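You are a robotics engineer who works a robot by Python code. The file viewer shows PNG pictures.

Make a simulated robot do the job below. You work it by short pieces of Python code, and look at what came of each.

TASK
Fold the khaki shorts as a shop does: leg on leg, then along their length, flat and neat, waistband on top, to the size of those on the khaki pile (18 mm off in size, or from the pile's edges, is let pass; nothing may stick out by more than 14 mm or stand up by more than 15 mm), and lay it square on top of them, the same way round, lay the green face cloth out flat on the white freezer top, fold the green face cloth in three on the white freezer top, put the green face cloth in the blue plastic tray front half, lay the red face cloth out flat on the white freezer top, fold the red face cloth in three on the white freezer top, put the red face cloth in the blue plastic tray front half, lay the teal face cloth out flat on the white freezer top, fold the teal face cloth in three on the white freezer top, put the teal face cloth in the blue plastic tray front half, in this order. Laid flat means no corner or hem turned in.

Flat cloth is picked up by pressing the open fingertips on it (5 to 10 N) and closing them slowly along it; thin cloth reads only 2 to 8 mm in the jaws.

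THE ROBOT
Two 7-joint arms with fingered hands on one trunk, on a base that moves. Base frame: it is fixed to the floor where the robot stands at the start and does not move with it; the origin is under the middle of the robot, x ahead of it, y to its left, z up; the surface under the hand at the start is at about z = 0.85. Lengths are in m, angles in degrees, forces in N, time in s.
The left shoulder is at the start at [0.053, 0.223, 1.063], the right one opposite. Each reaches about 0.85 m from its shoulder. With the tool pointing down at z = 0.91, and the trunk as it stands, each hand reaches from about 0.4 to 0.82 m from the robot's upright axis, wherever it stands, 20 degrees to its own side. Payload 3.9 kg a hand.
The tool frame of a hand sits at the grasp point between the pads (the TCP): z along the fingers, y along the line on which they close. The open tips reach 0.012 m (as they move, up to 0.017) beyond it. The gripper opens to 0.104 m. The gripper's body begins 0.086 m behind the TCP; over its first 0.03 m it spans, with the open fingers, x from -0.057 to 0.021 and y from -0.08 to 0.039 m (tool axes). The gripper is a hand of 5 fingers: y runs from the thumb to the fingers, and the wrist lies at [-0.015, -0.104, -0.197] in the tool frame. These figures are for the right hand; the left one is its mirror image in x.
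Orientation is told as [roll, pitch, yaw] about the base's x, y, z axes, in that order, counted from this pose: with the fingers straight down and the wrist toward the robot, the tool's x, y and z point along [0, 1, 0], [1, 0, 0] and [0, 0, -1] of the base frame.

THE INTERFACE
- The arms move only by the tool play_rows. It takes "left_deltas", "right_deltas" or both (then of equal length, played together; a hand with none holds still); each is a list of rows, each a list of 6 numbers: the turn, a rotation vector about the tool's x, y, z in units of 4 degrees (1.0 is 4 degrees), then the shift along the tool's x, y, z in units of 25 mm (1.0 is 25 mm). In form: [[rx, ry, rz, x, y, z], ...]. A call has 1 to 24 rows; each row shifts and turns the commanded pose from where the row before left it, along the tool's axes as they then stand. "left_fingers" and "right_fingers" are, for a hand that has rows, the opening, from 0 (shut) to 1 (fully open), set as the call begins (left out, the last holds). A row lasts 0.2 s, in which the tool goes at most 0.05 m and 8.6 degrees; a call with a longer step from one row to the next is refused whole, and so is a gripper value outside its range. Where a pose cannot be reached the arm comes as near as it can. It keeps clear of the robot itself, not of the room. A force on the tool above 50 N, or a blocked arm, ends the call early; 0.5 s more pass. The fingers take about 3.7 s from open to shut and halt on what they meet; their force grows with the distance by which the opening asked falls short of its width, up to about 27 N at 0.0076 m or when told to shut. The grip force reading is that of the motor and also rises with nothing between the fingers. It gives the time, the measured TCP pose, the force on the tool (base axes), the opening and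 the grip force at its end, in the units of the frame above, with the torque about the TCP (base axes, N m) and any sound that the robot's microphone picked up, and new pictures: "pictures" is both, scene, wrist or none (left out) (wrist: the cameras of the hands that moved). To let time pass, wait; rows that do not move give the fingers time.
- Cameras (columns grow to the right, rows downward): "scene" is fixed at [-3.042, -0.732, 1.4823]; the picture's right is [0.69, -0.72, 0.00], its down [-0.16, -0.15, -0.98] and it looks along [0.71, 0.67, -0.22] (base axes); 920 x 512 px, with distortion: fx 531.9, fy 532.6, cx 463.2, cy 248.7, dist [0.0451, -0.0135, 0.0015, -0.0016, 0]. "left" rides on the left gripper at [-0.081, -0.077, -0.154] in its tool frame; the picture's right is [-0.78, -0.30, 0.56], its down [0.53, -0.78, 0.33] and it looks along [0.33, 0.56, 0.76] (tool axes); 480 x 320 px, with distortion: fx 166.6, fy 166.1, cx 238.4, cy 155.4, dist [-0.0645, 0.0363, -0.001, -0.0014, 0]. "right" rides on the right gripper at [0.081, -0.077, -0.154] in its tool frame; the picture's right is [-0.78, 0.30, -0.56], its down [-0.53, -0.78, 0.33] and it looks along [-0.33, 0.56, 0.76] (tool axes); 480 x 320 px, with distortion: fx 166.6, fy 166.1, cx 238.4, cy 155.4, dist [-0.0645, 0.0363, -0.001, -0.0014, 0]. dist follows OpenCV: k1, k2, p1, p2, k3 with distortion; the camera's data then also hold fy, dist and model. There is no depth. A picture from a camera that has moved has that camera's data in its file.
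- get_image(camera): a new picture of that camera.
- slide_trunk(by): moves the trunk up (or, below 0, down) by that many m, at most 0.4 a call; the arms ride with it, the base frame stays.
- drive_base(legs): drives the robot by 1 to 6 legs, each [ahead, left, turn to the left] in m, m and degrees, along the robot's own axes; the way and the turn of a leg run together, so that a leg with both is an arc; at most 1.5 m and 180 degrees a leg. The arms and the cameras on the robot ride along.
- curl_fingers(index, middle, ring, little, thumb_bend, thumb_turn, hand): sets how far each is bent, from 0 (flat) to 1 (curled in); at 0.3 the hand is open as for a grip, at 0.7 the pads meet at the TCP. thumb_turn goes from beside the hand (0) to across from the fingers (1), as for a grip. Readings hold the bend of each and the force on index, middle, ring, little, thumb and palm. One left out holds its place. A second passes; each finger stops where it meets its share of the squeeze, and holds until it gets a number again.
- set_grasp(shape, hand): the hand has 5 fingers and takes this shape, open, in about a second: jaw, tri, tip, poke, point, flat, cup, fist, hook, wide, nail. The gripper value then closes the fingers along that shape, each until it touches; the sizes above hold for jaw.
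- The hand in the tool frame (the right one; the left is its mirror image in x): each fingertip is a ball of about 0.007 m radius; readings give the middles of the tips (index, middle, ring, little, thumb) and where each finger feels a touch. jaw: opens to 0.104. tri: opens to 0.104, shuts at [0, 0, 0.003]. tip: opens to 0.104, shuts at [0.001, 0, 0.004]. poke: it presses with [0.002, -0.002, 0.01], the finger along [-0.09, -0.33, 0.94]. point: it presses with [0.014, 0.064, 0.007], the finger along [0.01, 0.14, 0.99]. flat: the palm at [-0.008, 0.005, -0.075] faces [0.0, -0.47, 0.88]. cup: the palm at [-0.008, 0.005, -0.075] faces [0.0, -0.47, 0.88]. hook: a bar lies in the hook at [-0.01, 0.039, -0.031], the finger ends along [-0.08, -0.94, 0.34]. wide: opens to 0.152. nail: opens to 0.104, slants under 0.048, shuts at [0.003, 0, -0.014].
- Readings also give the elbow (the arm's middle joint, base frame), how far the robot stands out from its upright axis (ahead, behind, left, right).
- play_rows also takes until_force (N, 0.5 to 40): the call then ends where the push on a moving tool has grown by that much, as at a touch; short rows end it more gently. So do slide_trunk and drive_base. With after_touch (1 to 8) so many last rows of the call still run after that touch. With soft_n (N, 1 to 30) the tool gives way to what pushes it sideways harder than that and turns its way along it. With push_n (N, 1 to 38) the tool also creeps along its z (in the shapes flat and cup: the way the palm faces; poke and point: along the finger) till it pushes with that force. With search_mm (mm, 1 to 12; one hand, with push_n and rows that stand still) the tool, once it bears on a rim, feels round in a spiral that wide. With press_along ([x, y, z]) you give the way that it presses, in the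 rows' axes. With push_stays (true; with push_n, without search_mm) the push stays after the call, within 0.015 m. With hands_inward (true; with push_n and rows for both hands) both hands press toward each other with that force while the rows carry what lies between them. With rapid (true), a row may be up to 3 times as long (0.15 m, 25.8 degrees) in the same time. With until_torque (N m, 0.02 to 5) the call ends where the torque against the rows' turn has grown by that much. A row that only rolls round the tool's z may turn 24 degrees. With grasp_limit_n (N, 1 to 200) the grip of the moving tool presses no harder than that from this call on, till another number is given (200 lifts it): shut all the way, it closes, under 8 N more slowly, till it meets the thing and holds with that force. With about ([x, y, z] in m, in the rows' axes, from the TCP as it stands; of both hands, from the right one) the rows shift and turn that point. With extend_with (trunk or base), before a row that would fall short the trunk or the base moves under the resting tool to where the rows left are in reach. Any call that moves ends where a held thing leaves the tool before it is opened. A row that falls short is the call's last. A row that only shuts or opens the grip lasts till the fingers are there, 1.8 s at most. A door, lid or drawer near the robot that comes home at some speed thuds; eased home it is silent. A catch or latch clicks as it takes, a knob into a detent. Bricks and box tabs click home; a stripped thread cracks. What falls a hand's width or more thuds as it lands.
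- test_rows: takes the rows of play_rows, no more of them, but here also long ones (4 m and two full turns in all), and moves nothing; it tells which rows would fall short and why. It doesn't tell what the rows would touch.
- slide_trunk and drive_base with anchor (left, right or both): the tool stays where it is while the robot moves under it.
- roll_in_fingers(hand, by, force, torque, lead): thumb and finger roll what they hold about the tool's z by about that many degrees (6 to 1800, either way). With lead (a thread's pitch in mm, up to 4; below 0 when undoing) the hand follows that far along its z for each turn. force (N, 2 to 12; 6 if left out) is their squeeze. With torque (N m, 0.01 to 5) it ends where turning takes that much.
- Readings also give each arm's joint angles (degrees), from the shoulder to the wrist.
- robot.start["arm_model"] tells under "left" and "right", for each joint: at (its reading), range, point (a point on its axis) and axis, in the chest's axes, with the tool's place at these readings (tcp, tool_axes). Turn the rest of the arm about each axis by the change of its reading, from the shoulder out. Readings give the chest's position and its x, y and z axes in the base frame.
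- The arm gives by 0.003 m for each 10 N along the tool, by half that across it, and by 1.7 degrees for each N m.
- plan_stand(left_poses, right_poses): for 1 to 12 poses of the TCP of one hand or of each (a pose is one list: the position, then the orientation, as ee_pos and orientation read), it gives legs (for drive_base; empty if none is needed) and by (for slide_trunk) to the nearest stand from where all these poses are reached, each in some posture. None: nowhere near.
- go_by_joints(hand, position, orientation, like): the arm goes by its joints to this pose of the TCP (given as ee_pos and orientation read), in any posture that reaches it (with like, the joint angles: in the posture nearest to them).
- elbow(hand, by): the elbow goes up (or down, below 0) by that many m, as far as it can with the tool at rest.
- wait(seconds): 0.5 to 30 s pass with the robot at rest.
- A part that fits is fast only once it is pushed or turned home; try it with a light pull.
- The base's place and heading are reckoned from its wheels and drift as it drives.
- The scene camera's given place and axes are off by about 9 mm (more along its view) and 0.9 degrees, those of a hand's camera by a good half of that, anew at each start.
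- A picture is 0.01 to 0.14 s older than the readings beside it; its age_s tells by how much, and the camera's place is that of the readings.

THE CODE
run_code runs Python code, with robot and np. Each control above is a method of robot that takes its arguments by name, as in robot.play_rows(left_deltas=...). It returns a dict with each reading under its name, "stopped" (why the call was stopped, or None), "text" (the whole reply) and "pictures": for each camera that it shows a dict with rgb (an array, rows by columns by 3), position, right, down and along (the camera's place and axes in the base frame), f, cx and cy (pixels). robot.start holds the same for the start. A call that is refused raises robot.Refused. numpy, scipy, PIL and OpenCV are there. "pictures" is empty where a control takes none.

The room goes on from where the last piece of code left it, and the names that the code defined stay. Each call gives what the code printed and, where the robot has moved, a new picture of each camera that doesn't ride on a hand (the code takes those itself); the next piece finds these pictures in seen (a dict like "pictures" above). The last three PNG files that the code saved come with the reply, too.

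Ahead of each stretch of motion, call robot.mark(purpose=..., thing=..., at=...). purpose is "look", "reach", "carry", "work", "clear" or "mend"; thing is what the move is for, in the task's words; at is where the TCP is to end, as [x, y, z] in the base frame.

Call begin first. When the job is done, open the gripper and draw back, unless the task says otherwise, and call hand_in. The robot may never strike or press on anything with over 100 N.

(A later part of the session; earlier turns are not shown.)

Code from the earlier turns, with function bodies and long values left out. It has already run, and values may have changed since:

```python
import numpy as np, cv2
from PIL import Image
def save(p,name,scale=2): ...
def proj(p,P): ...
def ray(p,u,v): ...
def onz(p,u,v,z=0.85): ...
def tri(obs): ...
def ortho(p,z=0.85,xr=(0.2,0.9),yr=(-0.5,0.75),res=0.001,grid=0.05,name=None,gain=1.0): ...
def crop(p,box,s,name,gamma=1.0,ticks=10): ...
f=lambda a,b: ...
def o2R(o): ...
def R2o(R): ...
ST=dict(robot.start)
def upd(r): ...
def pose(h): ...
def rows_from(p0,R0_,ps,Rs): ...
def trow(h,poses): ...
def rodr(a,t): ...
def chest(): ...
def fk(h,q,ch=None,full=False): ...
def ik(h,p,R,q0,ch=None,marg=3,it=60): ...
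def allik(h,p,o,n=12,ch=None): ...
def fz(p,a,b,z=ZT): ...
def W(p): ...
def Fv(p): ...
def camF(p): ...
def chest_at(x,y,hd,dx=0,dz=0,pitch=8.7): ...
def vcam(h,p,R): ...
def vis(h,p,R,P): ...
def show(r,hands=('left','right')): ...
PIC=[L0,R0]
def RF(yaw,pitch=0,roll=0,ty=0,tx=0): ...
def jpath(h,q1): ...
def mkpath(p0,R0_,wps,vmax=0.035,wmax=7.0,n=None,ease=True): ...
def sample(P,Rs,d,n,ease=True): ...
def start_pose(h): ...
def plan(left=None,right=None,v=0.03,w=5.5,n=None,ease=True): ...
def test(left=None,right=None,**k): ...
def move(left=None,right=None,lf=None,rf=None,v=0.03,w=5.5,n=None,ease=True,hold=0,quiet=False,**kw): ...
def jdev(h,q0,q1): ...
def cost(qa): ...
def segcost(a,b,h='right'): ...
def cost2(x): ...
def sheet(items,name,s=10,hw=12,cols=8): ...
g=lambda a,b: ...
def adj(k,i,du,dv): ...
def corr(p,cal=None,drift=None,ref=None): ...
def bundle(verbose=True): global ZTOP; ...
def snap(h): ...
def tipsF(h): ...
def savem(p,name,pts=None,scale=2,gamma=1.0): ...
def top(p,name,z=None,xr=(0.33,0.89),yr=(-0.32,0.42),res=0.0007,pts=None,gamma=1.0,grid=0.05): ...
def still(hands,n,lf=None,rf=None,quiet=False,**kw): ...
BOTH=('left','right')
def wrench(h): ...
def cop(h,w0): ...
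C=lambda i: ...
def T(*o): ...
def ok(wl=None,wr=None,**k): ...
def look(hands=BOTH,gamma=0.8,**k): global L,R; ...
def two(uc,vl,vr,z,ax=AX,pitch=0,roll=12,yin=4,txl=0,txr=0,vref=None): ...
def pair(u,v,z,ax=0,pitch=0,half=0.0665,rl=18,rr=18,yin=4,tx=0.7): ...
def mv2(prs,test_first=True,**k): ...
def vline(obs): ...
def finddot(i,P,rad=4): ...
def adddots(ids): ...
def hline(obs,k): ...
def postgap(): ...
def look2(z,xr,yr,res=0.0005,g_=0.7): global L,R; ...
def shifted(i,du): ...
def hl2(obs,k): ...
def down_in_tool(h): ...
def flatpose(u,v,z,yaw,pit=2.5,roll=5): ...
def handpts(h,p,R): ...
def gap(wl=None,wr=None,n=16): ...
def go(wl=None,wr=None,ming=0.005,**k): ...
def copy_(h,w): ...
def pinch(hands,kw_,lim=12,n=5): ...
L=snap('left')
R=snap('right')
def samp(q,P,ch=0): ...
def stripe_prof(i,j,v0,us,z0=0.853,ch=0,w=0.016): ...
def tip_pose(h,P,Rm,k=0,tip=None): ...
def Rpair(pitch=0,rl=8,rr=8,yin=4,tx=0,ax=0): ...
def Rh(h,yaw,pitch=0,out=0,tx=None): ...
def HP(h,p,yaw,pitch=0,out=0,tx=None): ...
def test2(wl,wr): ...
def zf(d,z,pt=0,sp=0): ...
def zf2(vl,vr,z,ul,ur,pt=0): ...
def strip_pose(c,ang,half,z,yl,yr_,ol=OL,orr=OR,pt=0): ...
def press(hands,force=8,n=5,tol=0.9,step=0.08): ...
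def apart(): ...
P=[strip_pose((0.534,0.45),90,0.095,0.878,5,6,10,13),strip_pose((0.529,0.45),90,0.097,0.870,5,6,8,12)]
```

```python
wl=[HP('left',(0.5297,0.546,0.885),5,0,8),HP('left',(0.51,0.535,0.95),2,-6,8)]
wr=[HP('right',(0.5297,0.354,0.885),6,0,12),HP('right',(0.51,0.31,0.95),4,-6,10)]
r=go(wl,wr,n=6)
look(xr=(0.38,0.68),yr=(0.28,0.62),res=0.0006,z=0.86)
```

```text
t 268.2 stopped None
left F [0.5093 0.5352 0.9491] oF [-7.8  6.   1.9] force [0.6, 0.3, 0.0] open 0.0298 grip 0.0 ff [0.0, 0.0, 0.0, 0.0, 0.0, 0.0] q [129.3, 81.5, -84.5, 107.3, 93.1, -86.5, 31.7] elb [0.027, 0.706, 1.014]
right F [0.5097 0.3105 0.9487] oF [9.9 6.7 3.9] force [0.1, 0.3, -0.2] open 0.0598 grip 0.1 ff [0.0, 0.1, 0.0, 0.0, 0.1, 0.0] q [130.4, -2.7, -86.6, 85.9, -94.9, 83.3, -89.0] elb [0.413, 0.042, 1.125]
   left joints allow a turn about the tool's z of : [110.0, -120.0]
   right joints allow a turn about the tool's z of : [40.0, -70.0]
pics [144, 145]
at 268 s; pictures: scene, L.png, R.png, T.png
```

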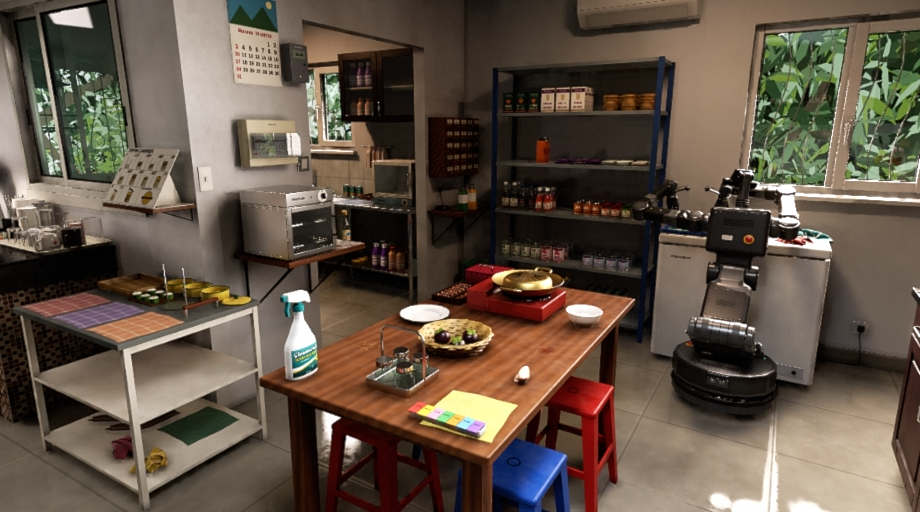

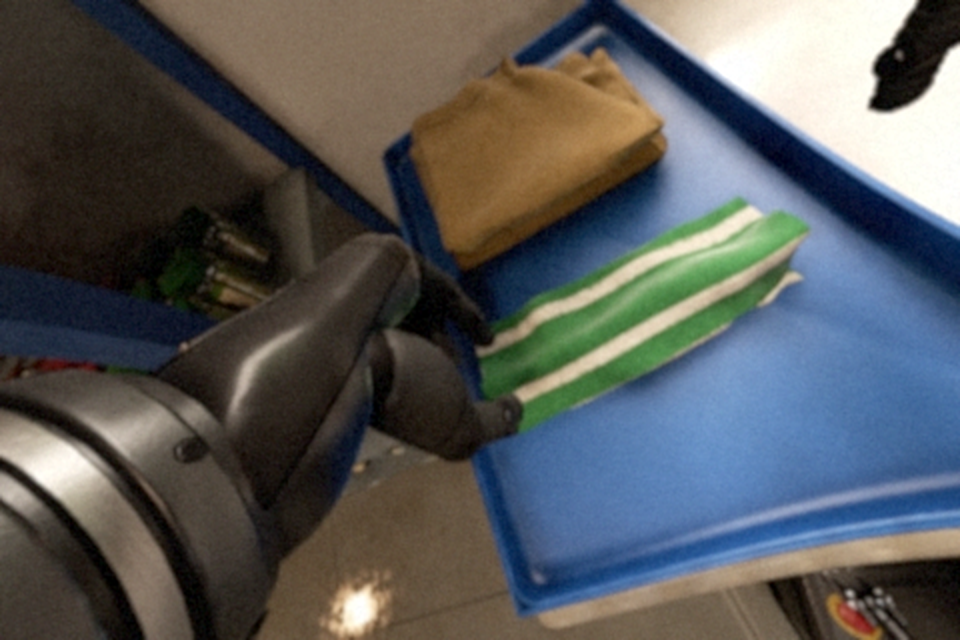

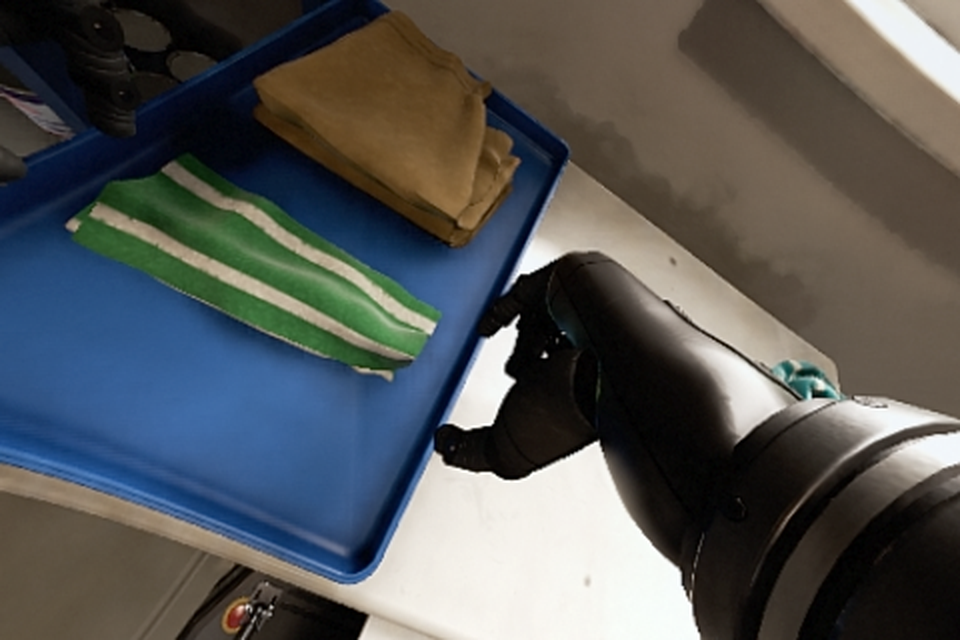

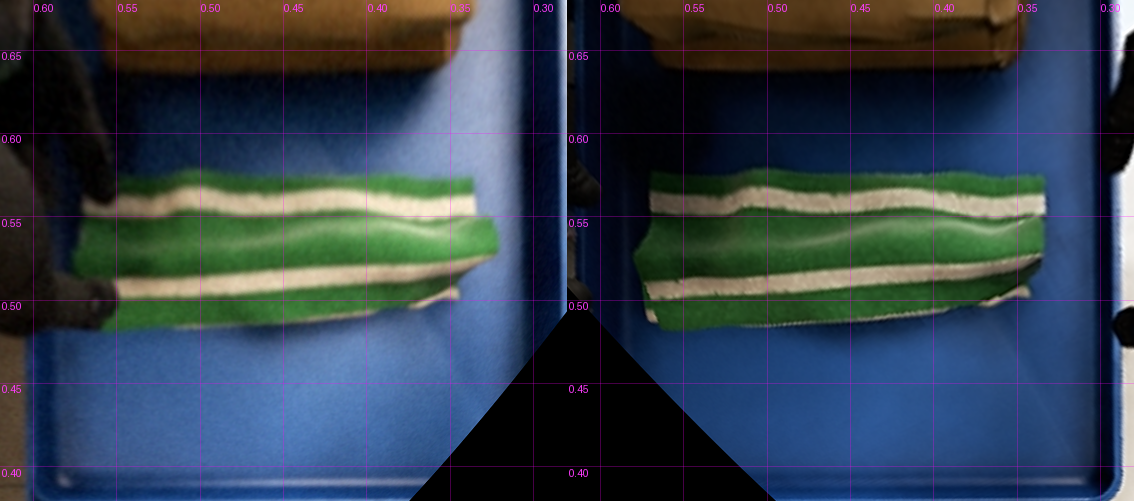

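```python
i,j=144,145
for nm,a,b in(('hump stripe1',(806,234),(415,359)),('hump top',(782,211),(430,338)),('far corner',(741,198),(441,312)),('near corner',(803,279),(392,378)),('left hump',(484,385),(110,182))):
    print(nm,end=' ');T((i,*g(*a)),(j,*g(*b)))
ims=[top(PIC[k],None,z=0.862,xr=(0.36,0.56),yr=(-0.27,0.01),res=0.0005,grid=0.02,gamma=1.3) for k in(87,99,101,121,120,114)]
Image.fromarray(np.vstack([np.hstack(ims[:2]),np.hstack(ims[2:4]),np.hstack(ims[4:])])).save('T.png')
crop(PIC[120],(255,0,420,105),6,'L.png',1.3);crop(PIC[121],(205,50,310,170),7,'R.png',1.3)
```

```text
hump stripe1 [0.5216 0.3359 0.8773] [(-0.3, -0.4), (-0.2, 0.4)]
hump top [0.5432 0.3336 0.8746] [(-0.3, -0.4), (-0.2, 0.4)]
far corner [0.5743 0.3349 0.8576] [(-0.6, -1.0), (-0.5, 0.9)]
near corner [0.5034 0.3423 0.8548] [(-1.1, -1.4), (-0.7, 1.2)]
left hump [0.5228 0.5683 0.8745] [(0.1, 0.1), (0.1, -0.1)]
at 268 s; pictures: T.png, L.png, R.png
```

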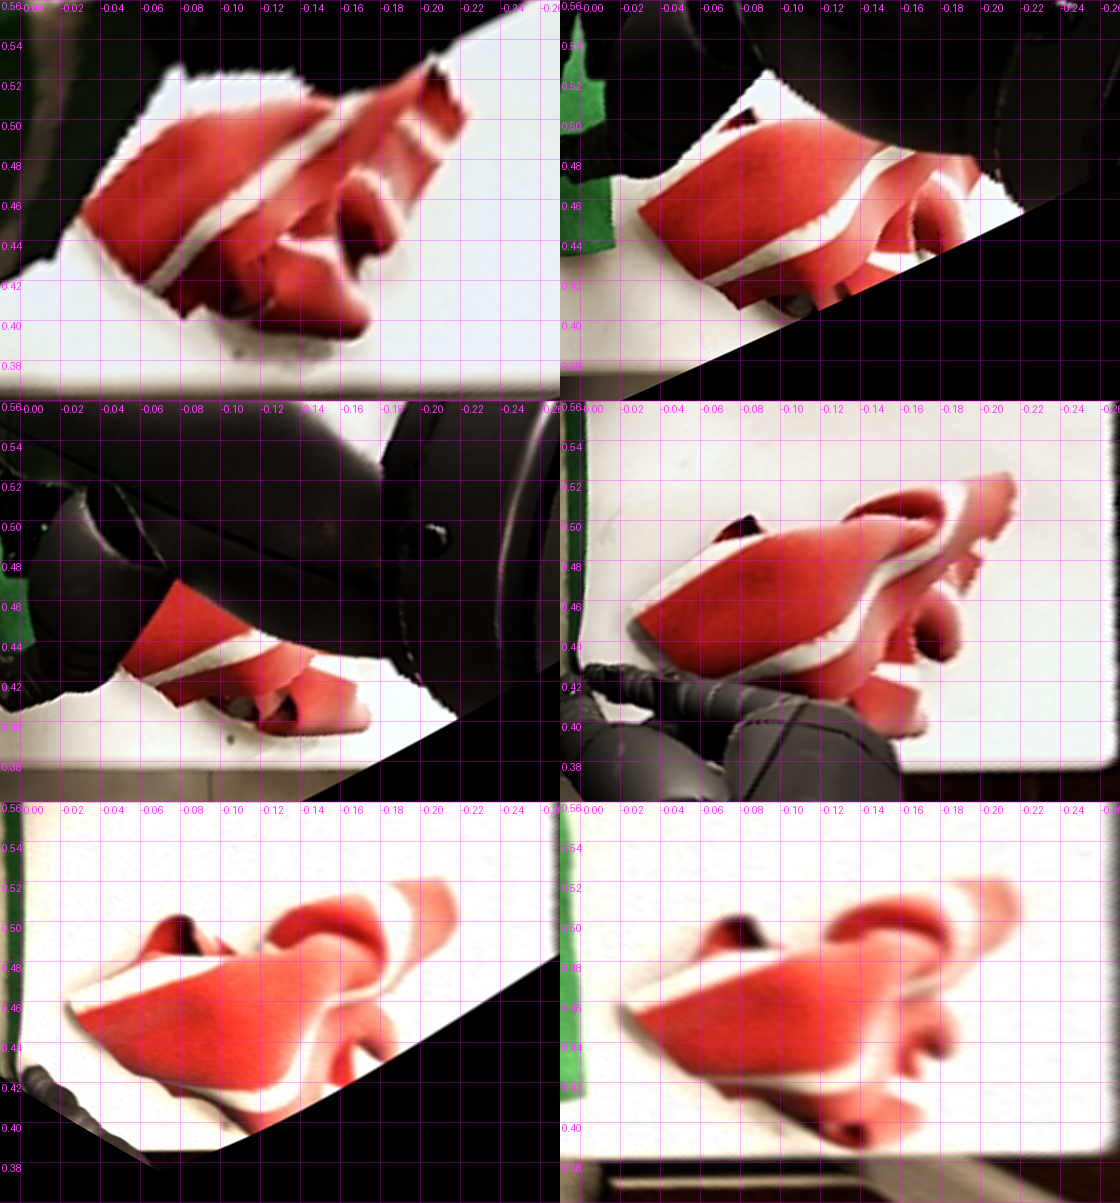

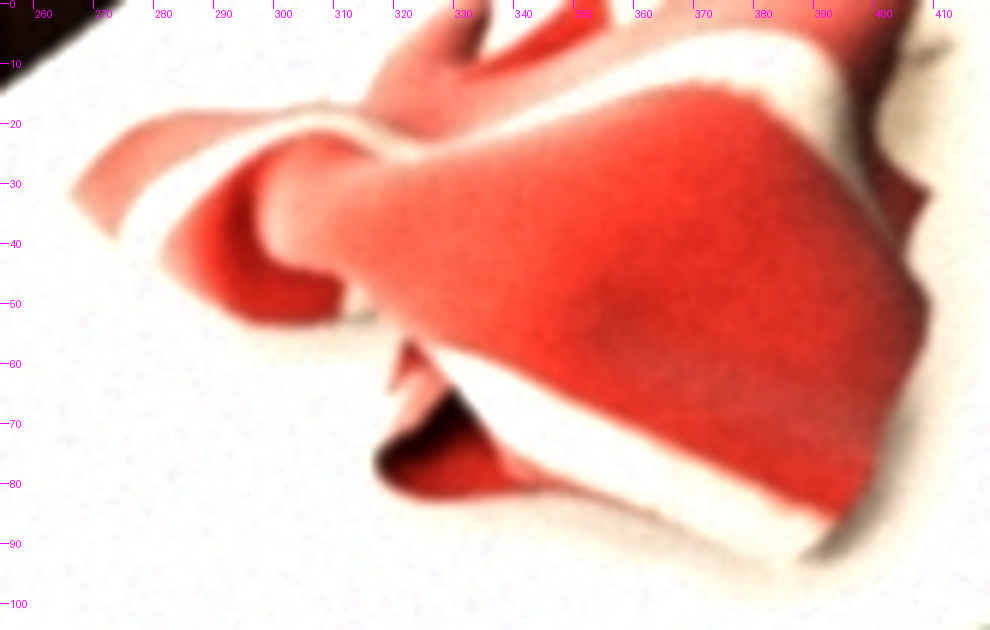

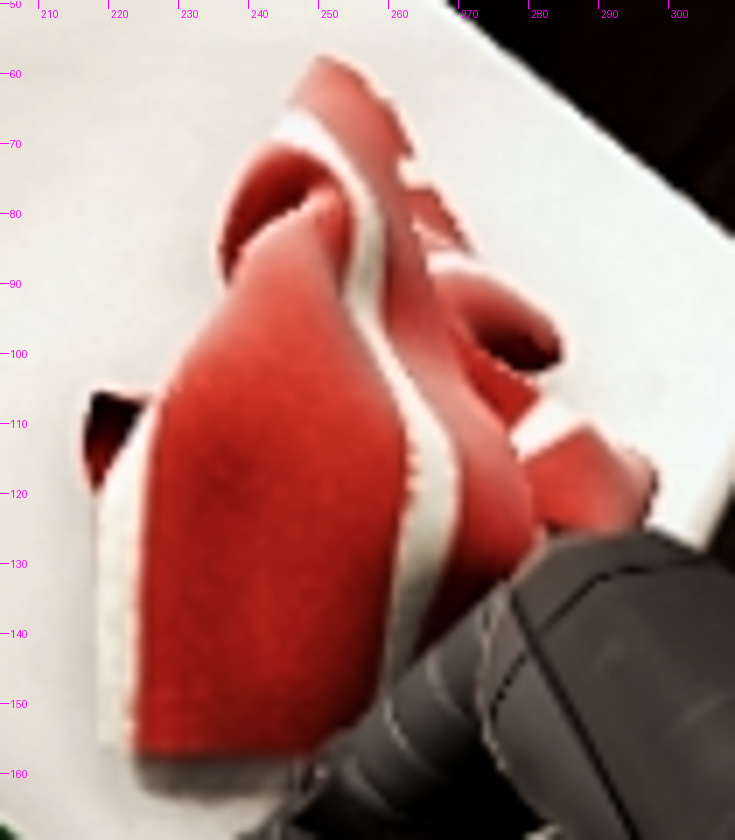

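```python
wl=[HP('left',(0.524,0.558,0.90),3,0,8),HP('left',(0.525,0.560,0.873),3,0,8)]
wr=[HP('right',(0.532,0.345,0.905),4,0,10),HP('right',(0.532,0.346,0.873),4,0,10)]
robot.mark(purpose='work',thing='green face cloth',at=[float(x) for x in wr[-1][0]])
r=go(wl,wr,lf=0.05,rf=0.05,n=11,quiet=True)
r=still(BOTH,4,push_n=2.5,quiet=True)
r=still(BOTH,4,lf=0.22,rf=0.30,push_n=2.5)
wl=[HP('left',(0.525,0.560,0.885),3,0,8),HP('left',(0.51,0.52,0.945),-5,-4,8)]
wr=[HP('right',(0.532,0.346,0.885),4,0,10),HP('right',(0.51,0.27,0.95),0,-4,8)]
robot.mark(purpose='clear',thing='green face cloth',at=[float(x) for x in wr[-1][0]])
r=go(wl,wr,n=5,quiet=True)
look(xr=(0.38,0.68),yr=(0.28,0.62),res=0.0006,z=0.86)
```

```text
t 273.8 stopped None
left F [0.5251 0.5591 0.8664] oF [-8.   0.3  3. ] force [0.6, -0.1, 0.2] open 0.0211 grip 5.0 ff [0.0, 0.0, 0.0, 0.1, 0.1, 0.0] q [119.3, 89.5, -89.5, 112.0, 85.3, -67.4, 29.6] elb [-0.012, 0.704, 0.99]
right F [0.532  0.3472 0.8662] oF [10.2  0.5  4. ] force [0.2, -0.1, 2.3] open 0.0202 grip 1.5 ff [0.0, 0.0, 0.0, 0.0, 0.1, 0.1] q [121.7, -8.5, -93.0, 85.2, -110.5, 77.9, -82.4] elb [0.42, 0.077, 1.075]
   left_mean force : [0.3, -0.07, 2.02]
   right_mean force : [0.14, -0.12, 1.14]
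   left joints allow a turn about the tool's z of : [170.0, -160.0]
   right joints allow a turn about the tool's z of : [30.0, -60.0]
STOPPED stopped in row 3 (left hand): the held thing left the tool; the commanded pose is now the measured one
pics [146, 147]
at 275 s; pictures: scene, L.png, R.png, T.png
```

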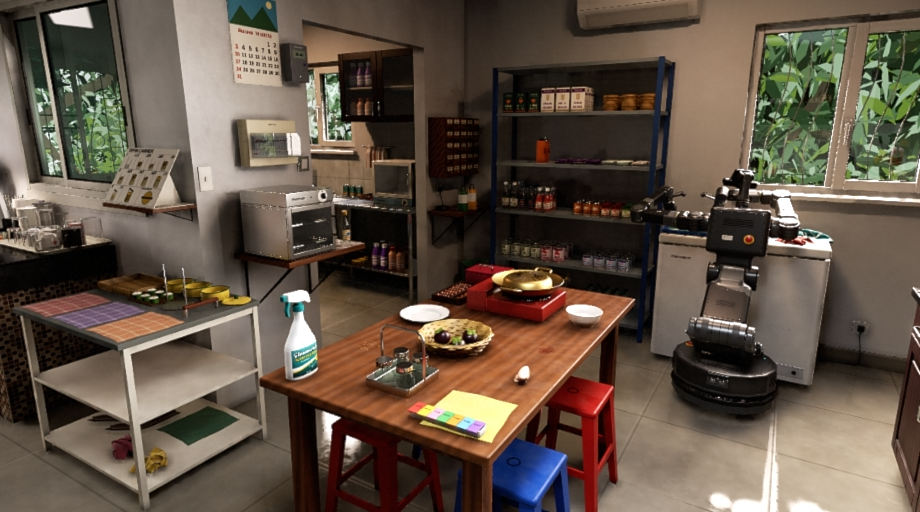

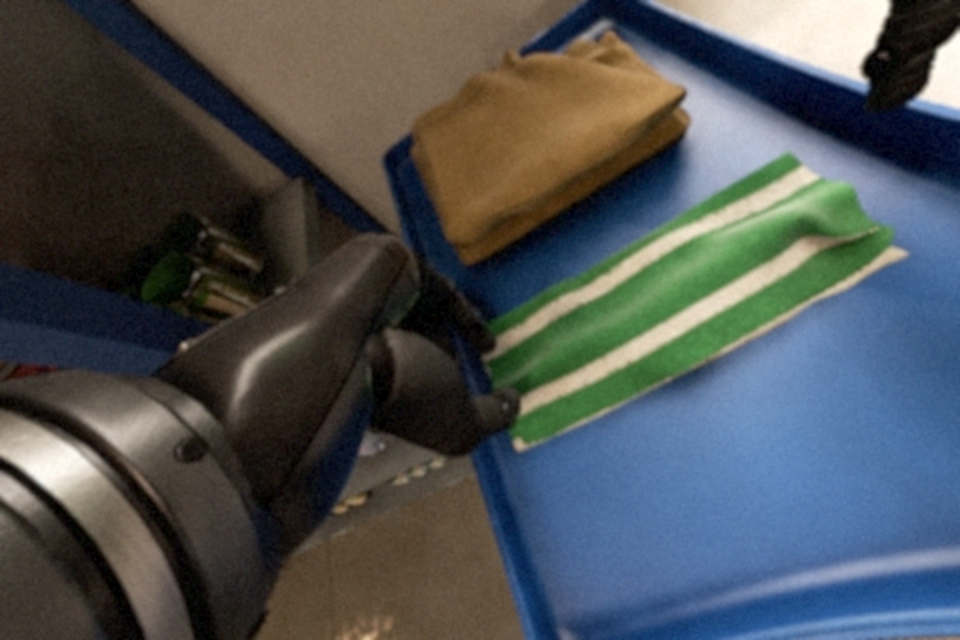

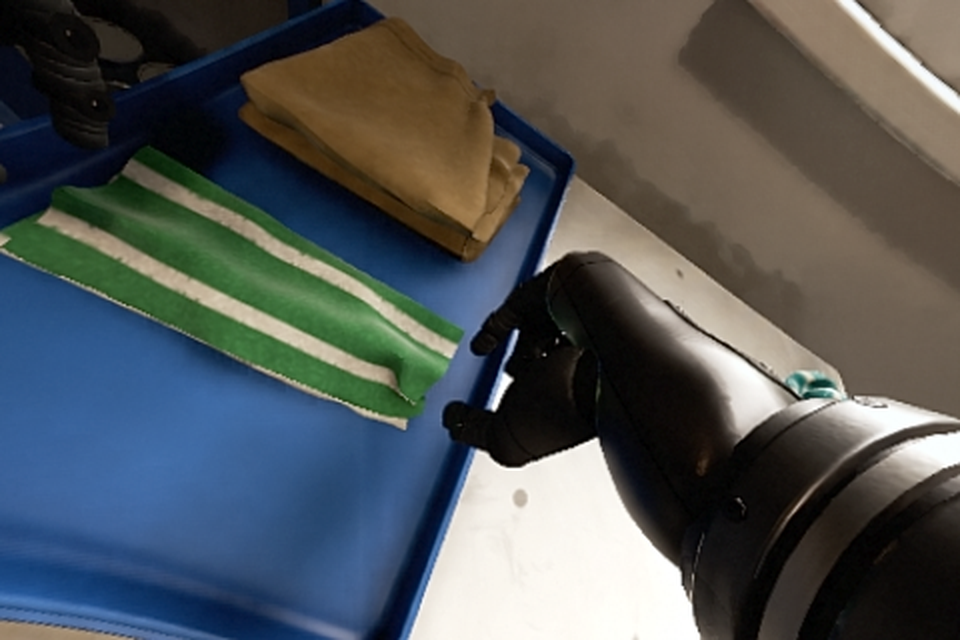

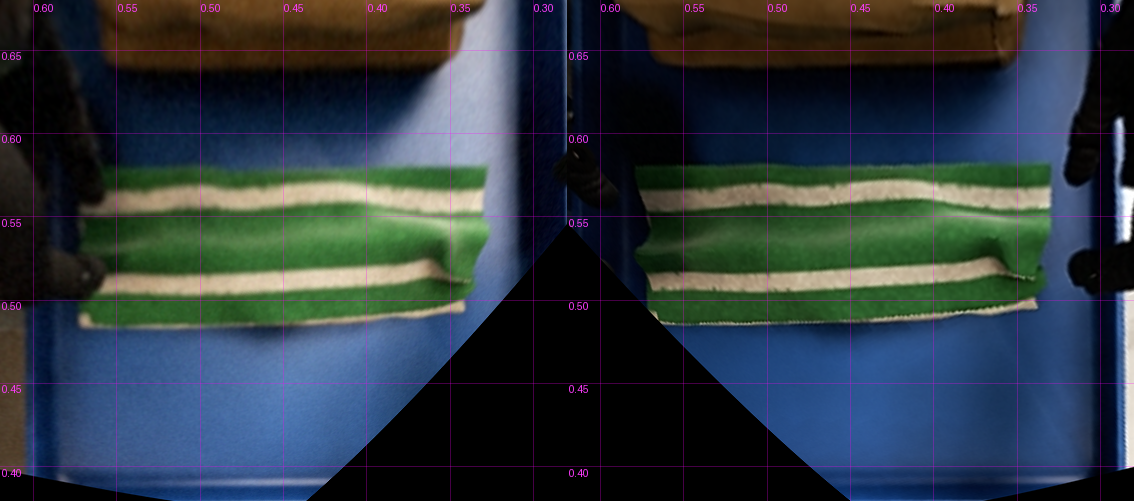

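```python
wl=[HP('left',(0.50,0.42,0.96),-12,-4,8),HP('left',(0.48,0.05,0.96),-35,-5,6)]
wr=[HP('right',(0.50,0.16,0.965),0,-4,8),HP('right',(0.52,-0.21,0.955),15,-5,6)]
robot.mark(purpose='reach',thing='red face cloth',at=[float(x) for x in wr[-1][0]])
r=go(wl,wr,lf=0.22,rf=0.22,n=17)
look(xr=(0.36,0.58),yr=(-0.27,0.01),res=0.0005,z=0.865,gamma=1.2,grid=0.02)
```

```text
t 279.5 stopped None
left F [0.4796 0.0485 0.9598] oF [ -5.9   5.1 -34.8] force [0.4, 0.2, 0.2] open 0.0253 grip 0.1 ff [0.1, 0.0, 0.0, 0.1, 0.0, 0.0] q [128.5, 14.9, -82.6, 102.5, 91.3, -75.4, 59.6] elb [0.31, 0.506, 1.116]
right F [ 0.52   -0.2113  0.955 ] oF [ 6.3  5.2 15. ] force [-0.1, -0.1, -0.1] open 0.0243 grip 0.0 ff [0.1, 0.1, 0.1, 0.1, 0.0, 0.0] q [120.5, 76.2, -75.0, 105.9, -82.1, 85.5, -160.3] elb [0.291, -0.343, 1.016]
   left joints allow a turn about the tool's z of : [130.0, -100.0]
   right joints allow a turn about the tool's z of : [140.0, -10.0]
pics [148, 149]
at 280 s; pictures: scene, L.png, R.png, T.png
```

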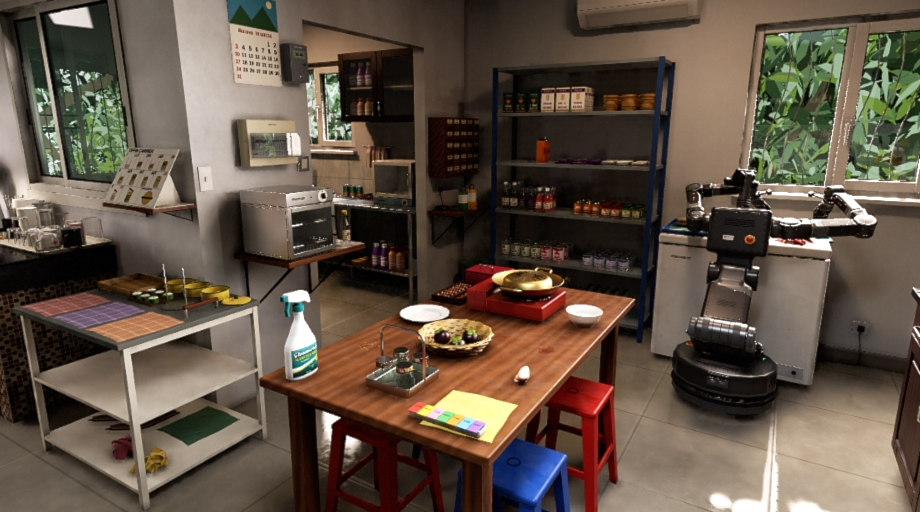

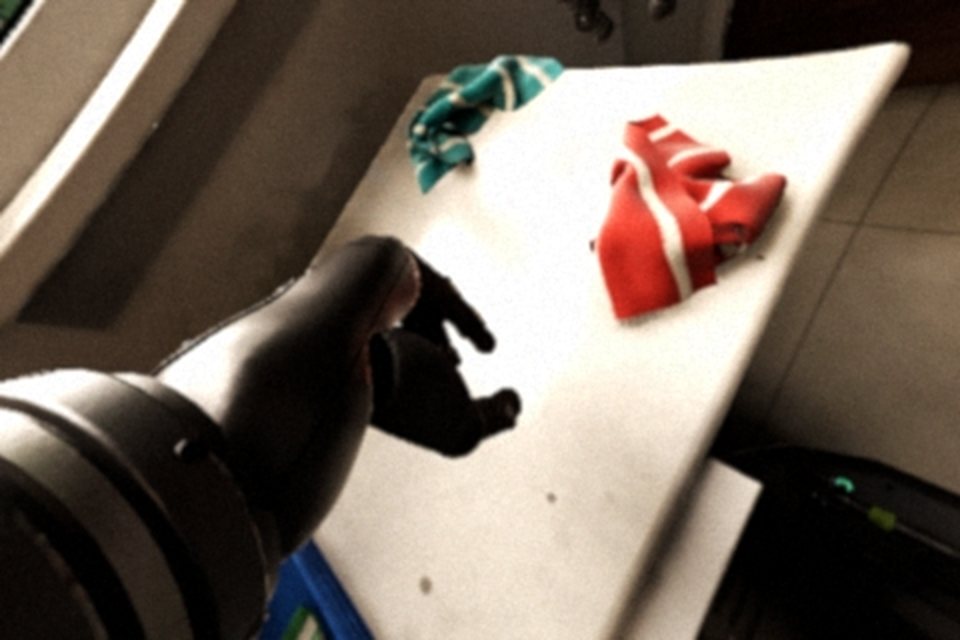

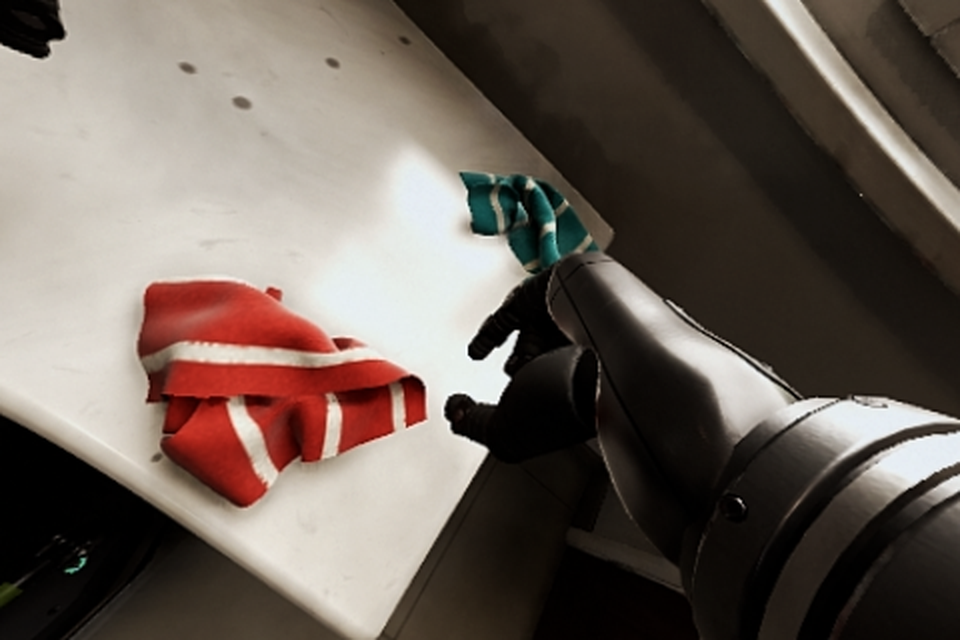

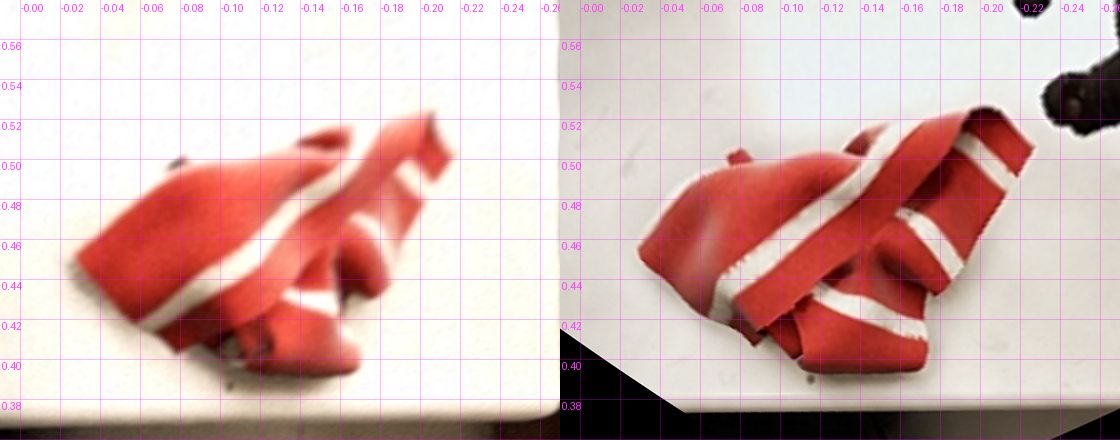

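```python
crop(L,(288,50,402,168),8,'L.png',0.7);crop(R,(62,130,222,260),7,'R.png',0.6)
```

```text
at 280 s; pictures: L.png, R.png
```

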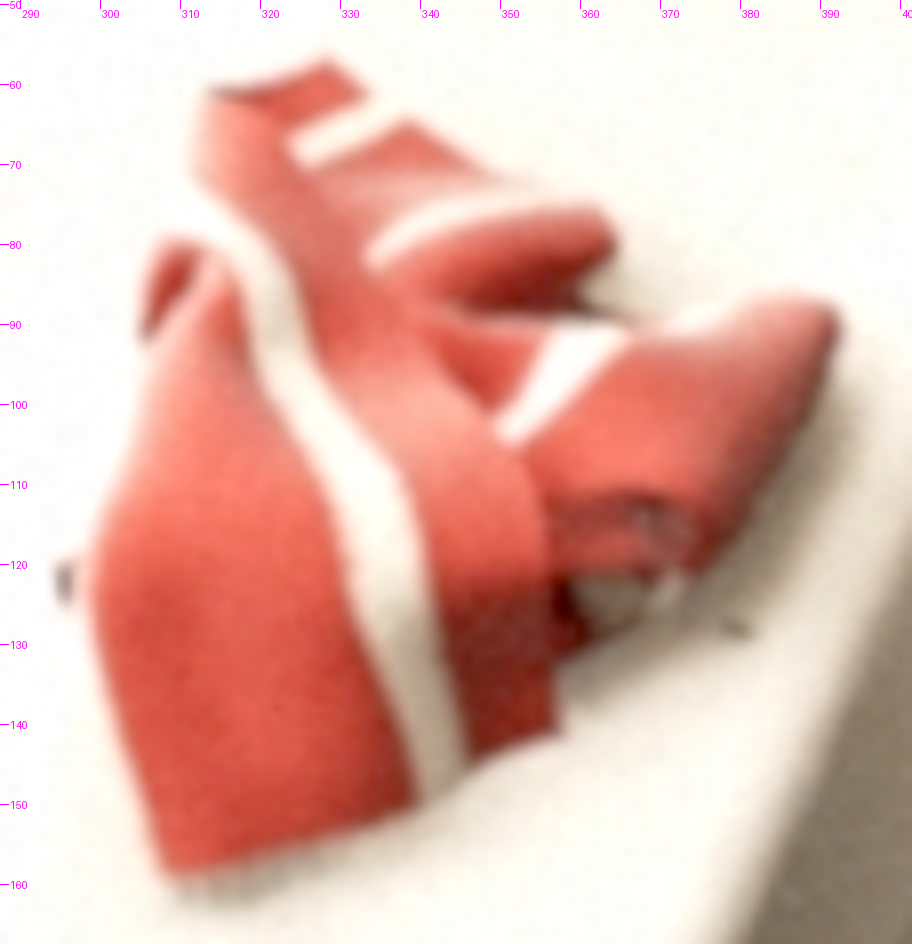

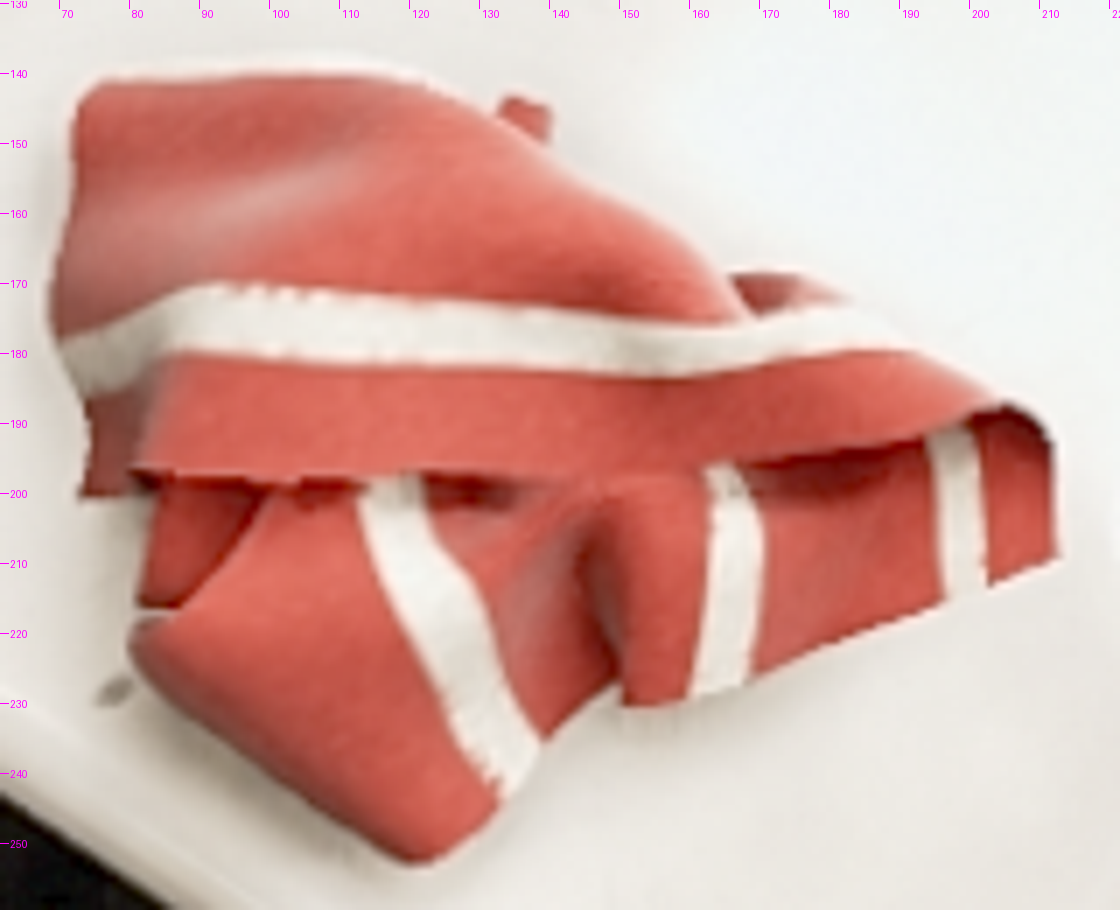

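```python
i,j=148,149
for nm,a,b in(('CR1',(358,142),(73,200)),('s1 end',(343,149),(71,182)),('hem fold',(309,159),(74,142)),('edge hump',(356,122),(80,196.5)),('s1 hump',(336,122),(89,175)),('CR2',(328,57),(212.5,209)),('s5 hem',(336,63),(199.5,214.5)),('s4 hem',(354,72),(164,228)),('roll',(313,61),(205,187.5)),('low corner',(359,131),(81,216)),('s3 hem',(376,88),(136,240))):
    print(nm,end=' ');T((i,*a),(j,*b))
```

```text
CR1 [ 0.4042 -0.0824  0.8515] [(-1.0, -0.1), (-1.0, 1.0)]
s1 end [ 0.4174 -0.064   0.8541] [(-0.8, -0.1), (-0.8, 0.7)]
hem fold [ 0.4526 -0.028   0.8636] [(-0.7, -0.1), (-0.7, 0.7)]
edge hump [ 0.4155 -0.0941  0.8855] [(-0.9, -0.0), (-0.9, 0.9)]
s1 hump [ 0.4366 -0.0832  0.8929] [(-0.6, -0.0), (-0.6, 0.6)]
CR2 [ 0.509  -0.2298  0.8504] [(-0.3, 0.0), (-0.1, 0.3)]
s5 hem [ 0.4896 -0.2185  0.8495] [(-0.1, 0.0), (-0.0, 0.1)]
s4 hem [ 0.4471 -0.1876  0.8683] [(2.4, -0.3), (1.2, -2.3)]
roll [ 0.5198 -0.1941  0.8767] [(-0.4, -0.0), (-0.2, 0.4)]
low corner [ 0.4031 -0.1018  0.8514] [(4.3, -0.0), (3.5, -4.3)]
s3 hem [ 0.4133 -0.1724  0.8562] [(0.0, 0.0), (0.0, -0.0)]
at 280 s; pictures: none, as the robot has not moved
```

```python
wr=[HP('right',(0.500,-0.213,0.905),-22,-1,7),HP('right',(0.4945,-0.2085,0.882),-30,0,7),HP('right',(0.4945,-0.2085,0.869),-30,0,7)]
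robot.mark(purpose='reach',thing='red face cloth',at=[float(x) for x in wr[-1][0]])
r=go(None,wr,rf=0.19,n=10,quiet=True)
kwR=press(['right'],7)
print(np.round(tipsF('right')[[0,4]],4))
look(xr=(0.40,0.56),yr=(-0.28,-0.12),res=0.0003,z=0.853,gamma=0.8,grid=0.02)
```

```text
{'right': ([-2.7, 7.7], 17.0, 0.8621)}
[[ 0.509  -0.2161  0.8583]
 [ 0.4795 -0.1993  0.8594]]
pics [150, 151]
at 284 s; pictures: scene, L.png, R.png, T.png
```

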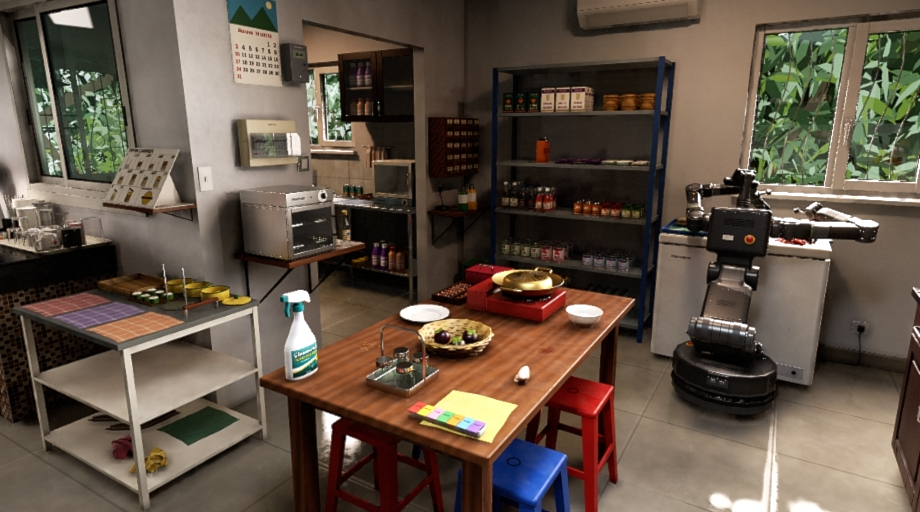

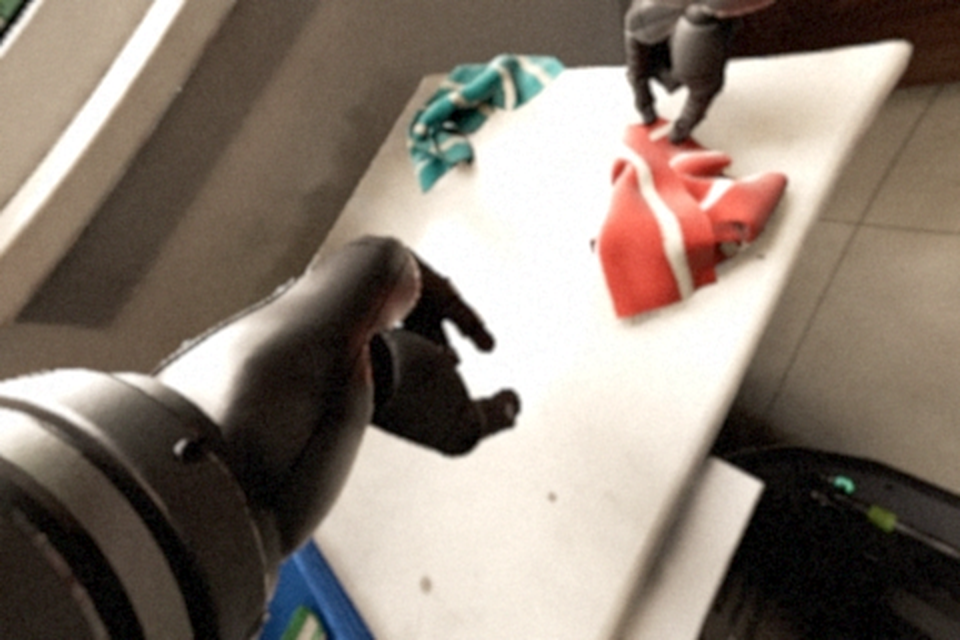

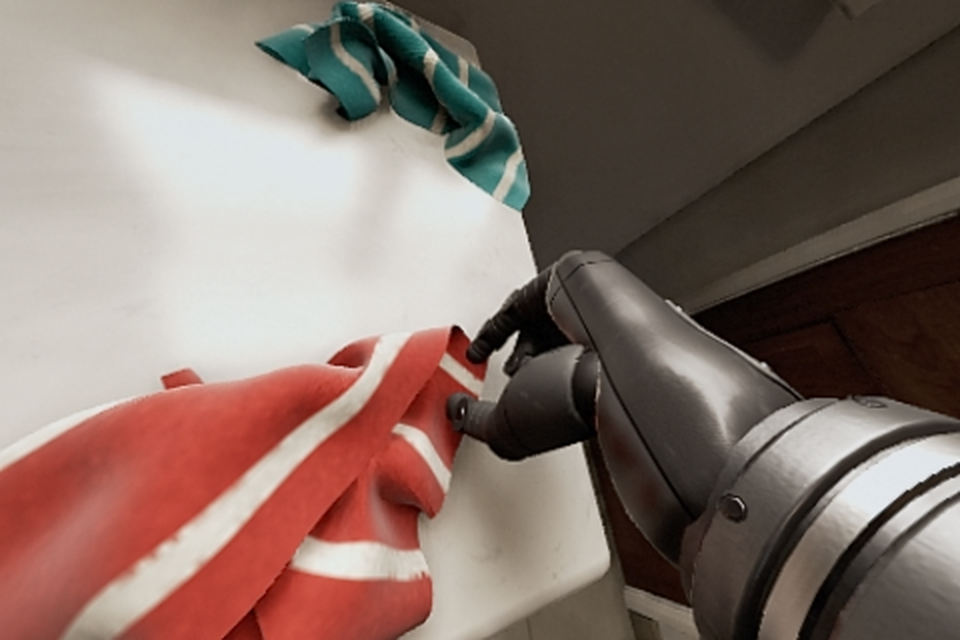

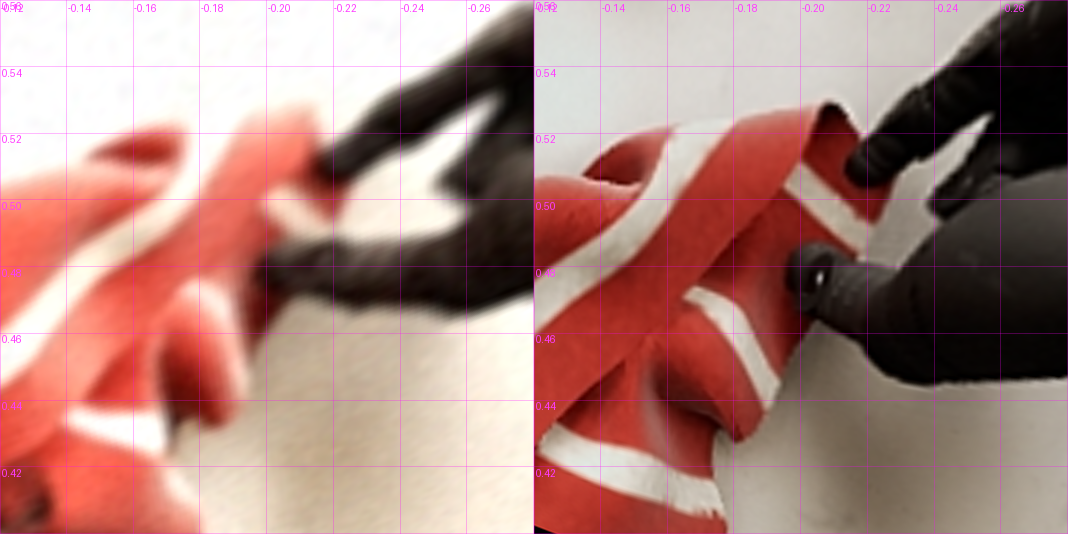

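```python
pinch(['right'],kwR,12)
d=np.linalg.norm(np.array(ST['right_fingertips'][0])-ST['right_fingertips'][4])
wr=[HP('right',(0.497,-0.207,0.90),-29,2,7),HP('right',(0.53,-0.15,1.04),-20,14,9),HP('right',(0.57,-0.05,1.20),-8,28,12)]
wl=[HP('left',(0.485,0.06,0.963),-32,-4,10),HP('left',(0.51,0.11,0.975),-18,0,35),HP('left',(0.54,0.15,0.985),-5,0,60)]
test2(wl,wr)
if d>0.011:
    robot.mark(purpose='carry',thing='red face cloth',at=[float(x) for x in wr[-1][0]])
    r=go(wl,wr,n=17,hold=3);apart()
    L=snap('left');R=snap('right');savem(L,'L.png',None,2,0.8);savem(R,'R.png',None,2,0.8);print(L['id'],R['id'])
```

```text
t 286.3 stopped None
right F [ 0.4944 -0.2085  0.8623] oF [  7.1   0.1 -30. ] force [0.0, 0.7, 7.1] open 0.0 grip 11.5 ff [0.0, 0.0, 0.1, 0.1, 0.0, 0.0] q [110.9, 82.4, -80.0, 131.9, -114.1, 87.8, -99.9] elb [0.263, -0.357, 0.996]
   left_mean force : [0.44, 0.21, 0.04]
   right_mean force : [-0.25, 0.46, 6.97]
   right joints allow a turn about the tool's z of : [290.0, -50.0]
right tips apart 0.0131
gap 0.114 ok True
t 290.4 stopped None
left F [0.5409 0.1509 0.9853] oF [-60.2   1.4  -7.7] force [1.3, -0.3, -0.4] open 0.0253 grip 0.1 ff [0.1, 0.0, 0.0, 0.1, 0.1, 0.0] q [105.8, 51.2, -72.8, 119.0, 82.6, -41.1, 89.5] elb [0.2, 0.665, 0.992]
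right F [ 0.5706 -0.0481  1.1975] oF [ 11.7 -27.2  -7.7] force [0.4, -0.3, -0.4] open 0.0 grip 11.8 ff [0.0, 0.0, 0.0, 0.0, 0.1, 0.1] q [137.7, 44.6, -63.6, 102.2, -110.4, 94.8, -118.4] elb [0.379, -0.225, 1.123]
   left_mean force : [1.46, -0.21, -0.34]
   right_mean force : [0.35, 0.0, -0.2]
   left joints allow a turn about the tool's z of : [30.0, -150.0]
   right joints allow a turn about the tool's z of : [110.0, -40.0]
{'left': 0.0382, 'right': 0.0116}
152 153
at 291 s; pictures: scene, L.png, R.png
```

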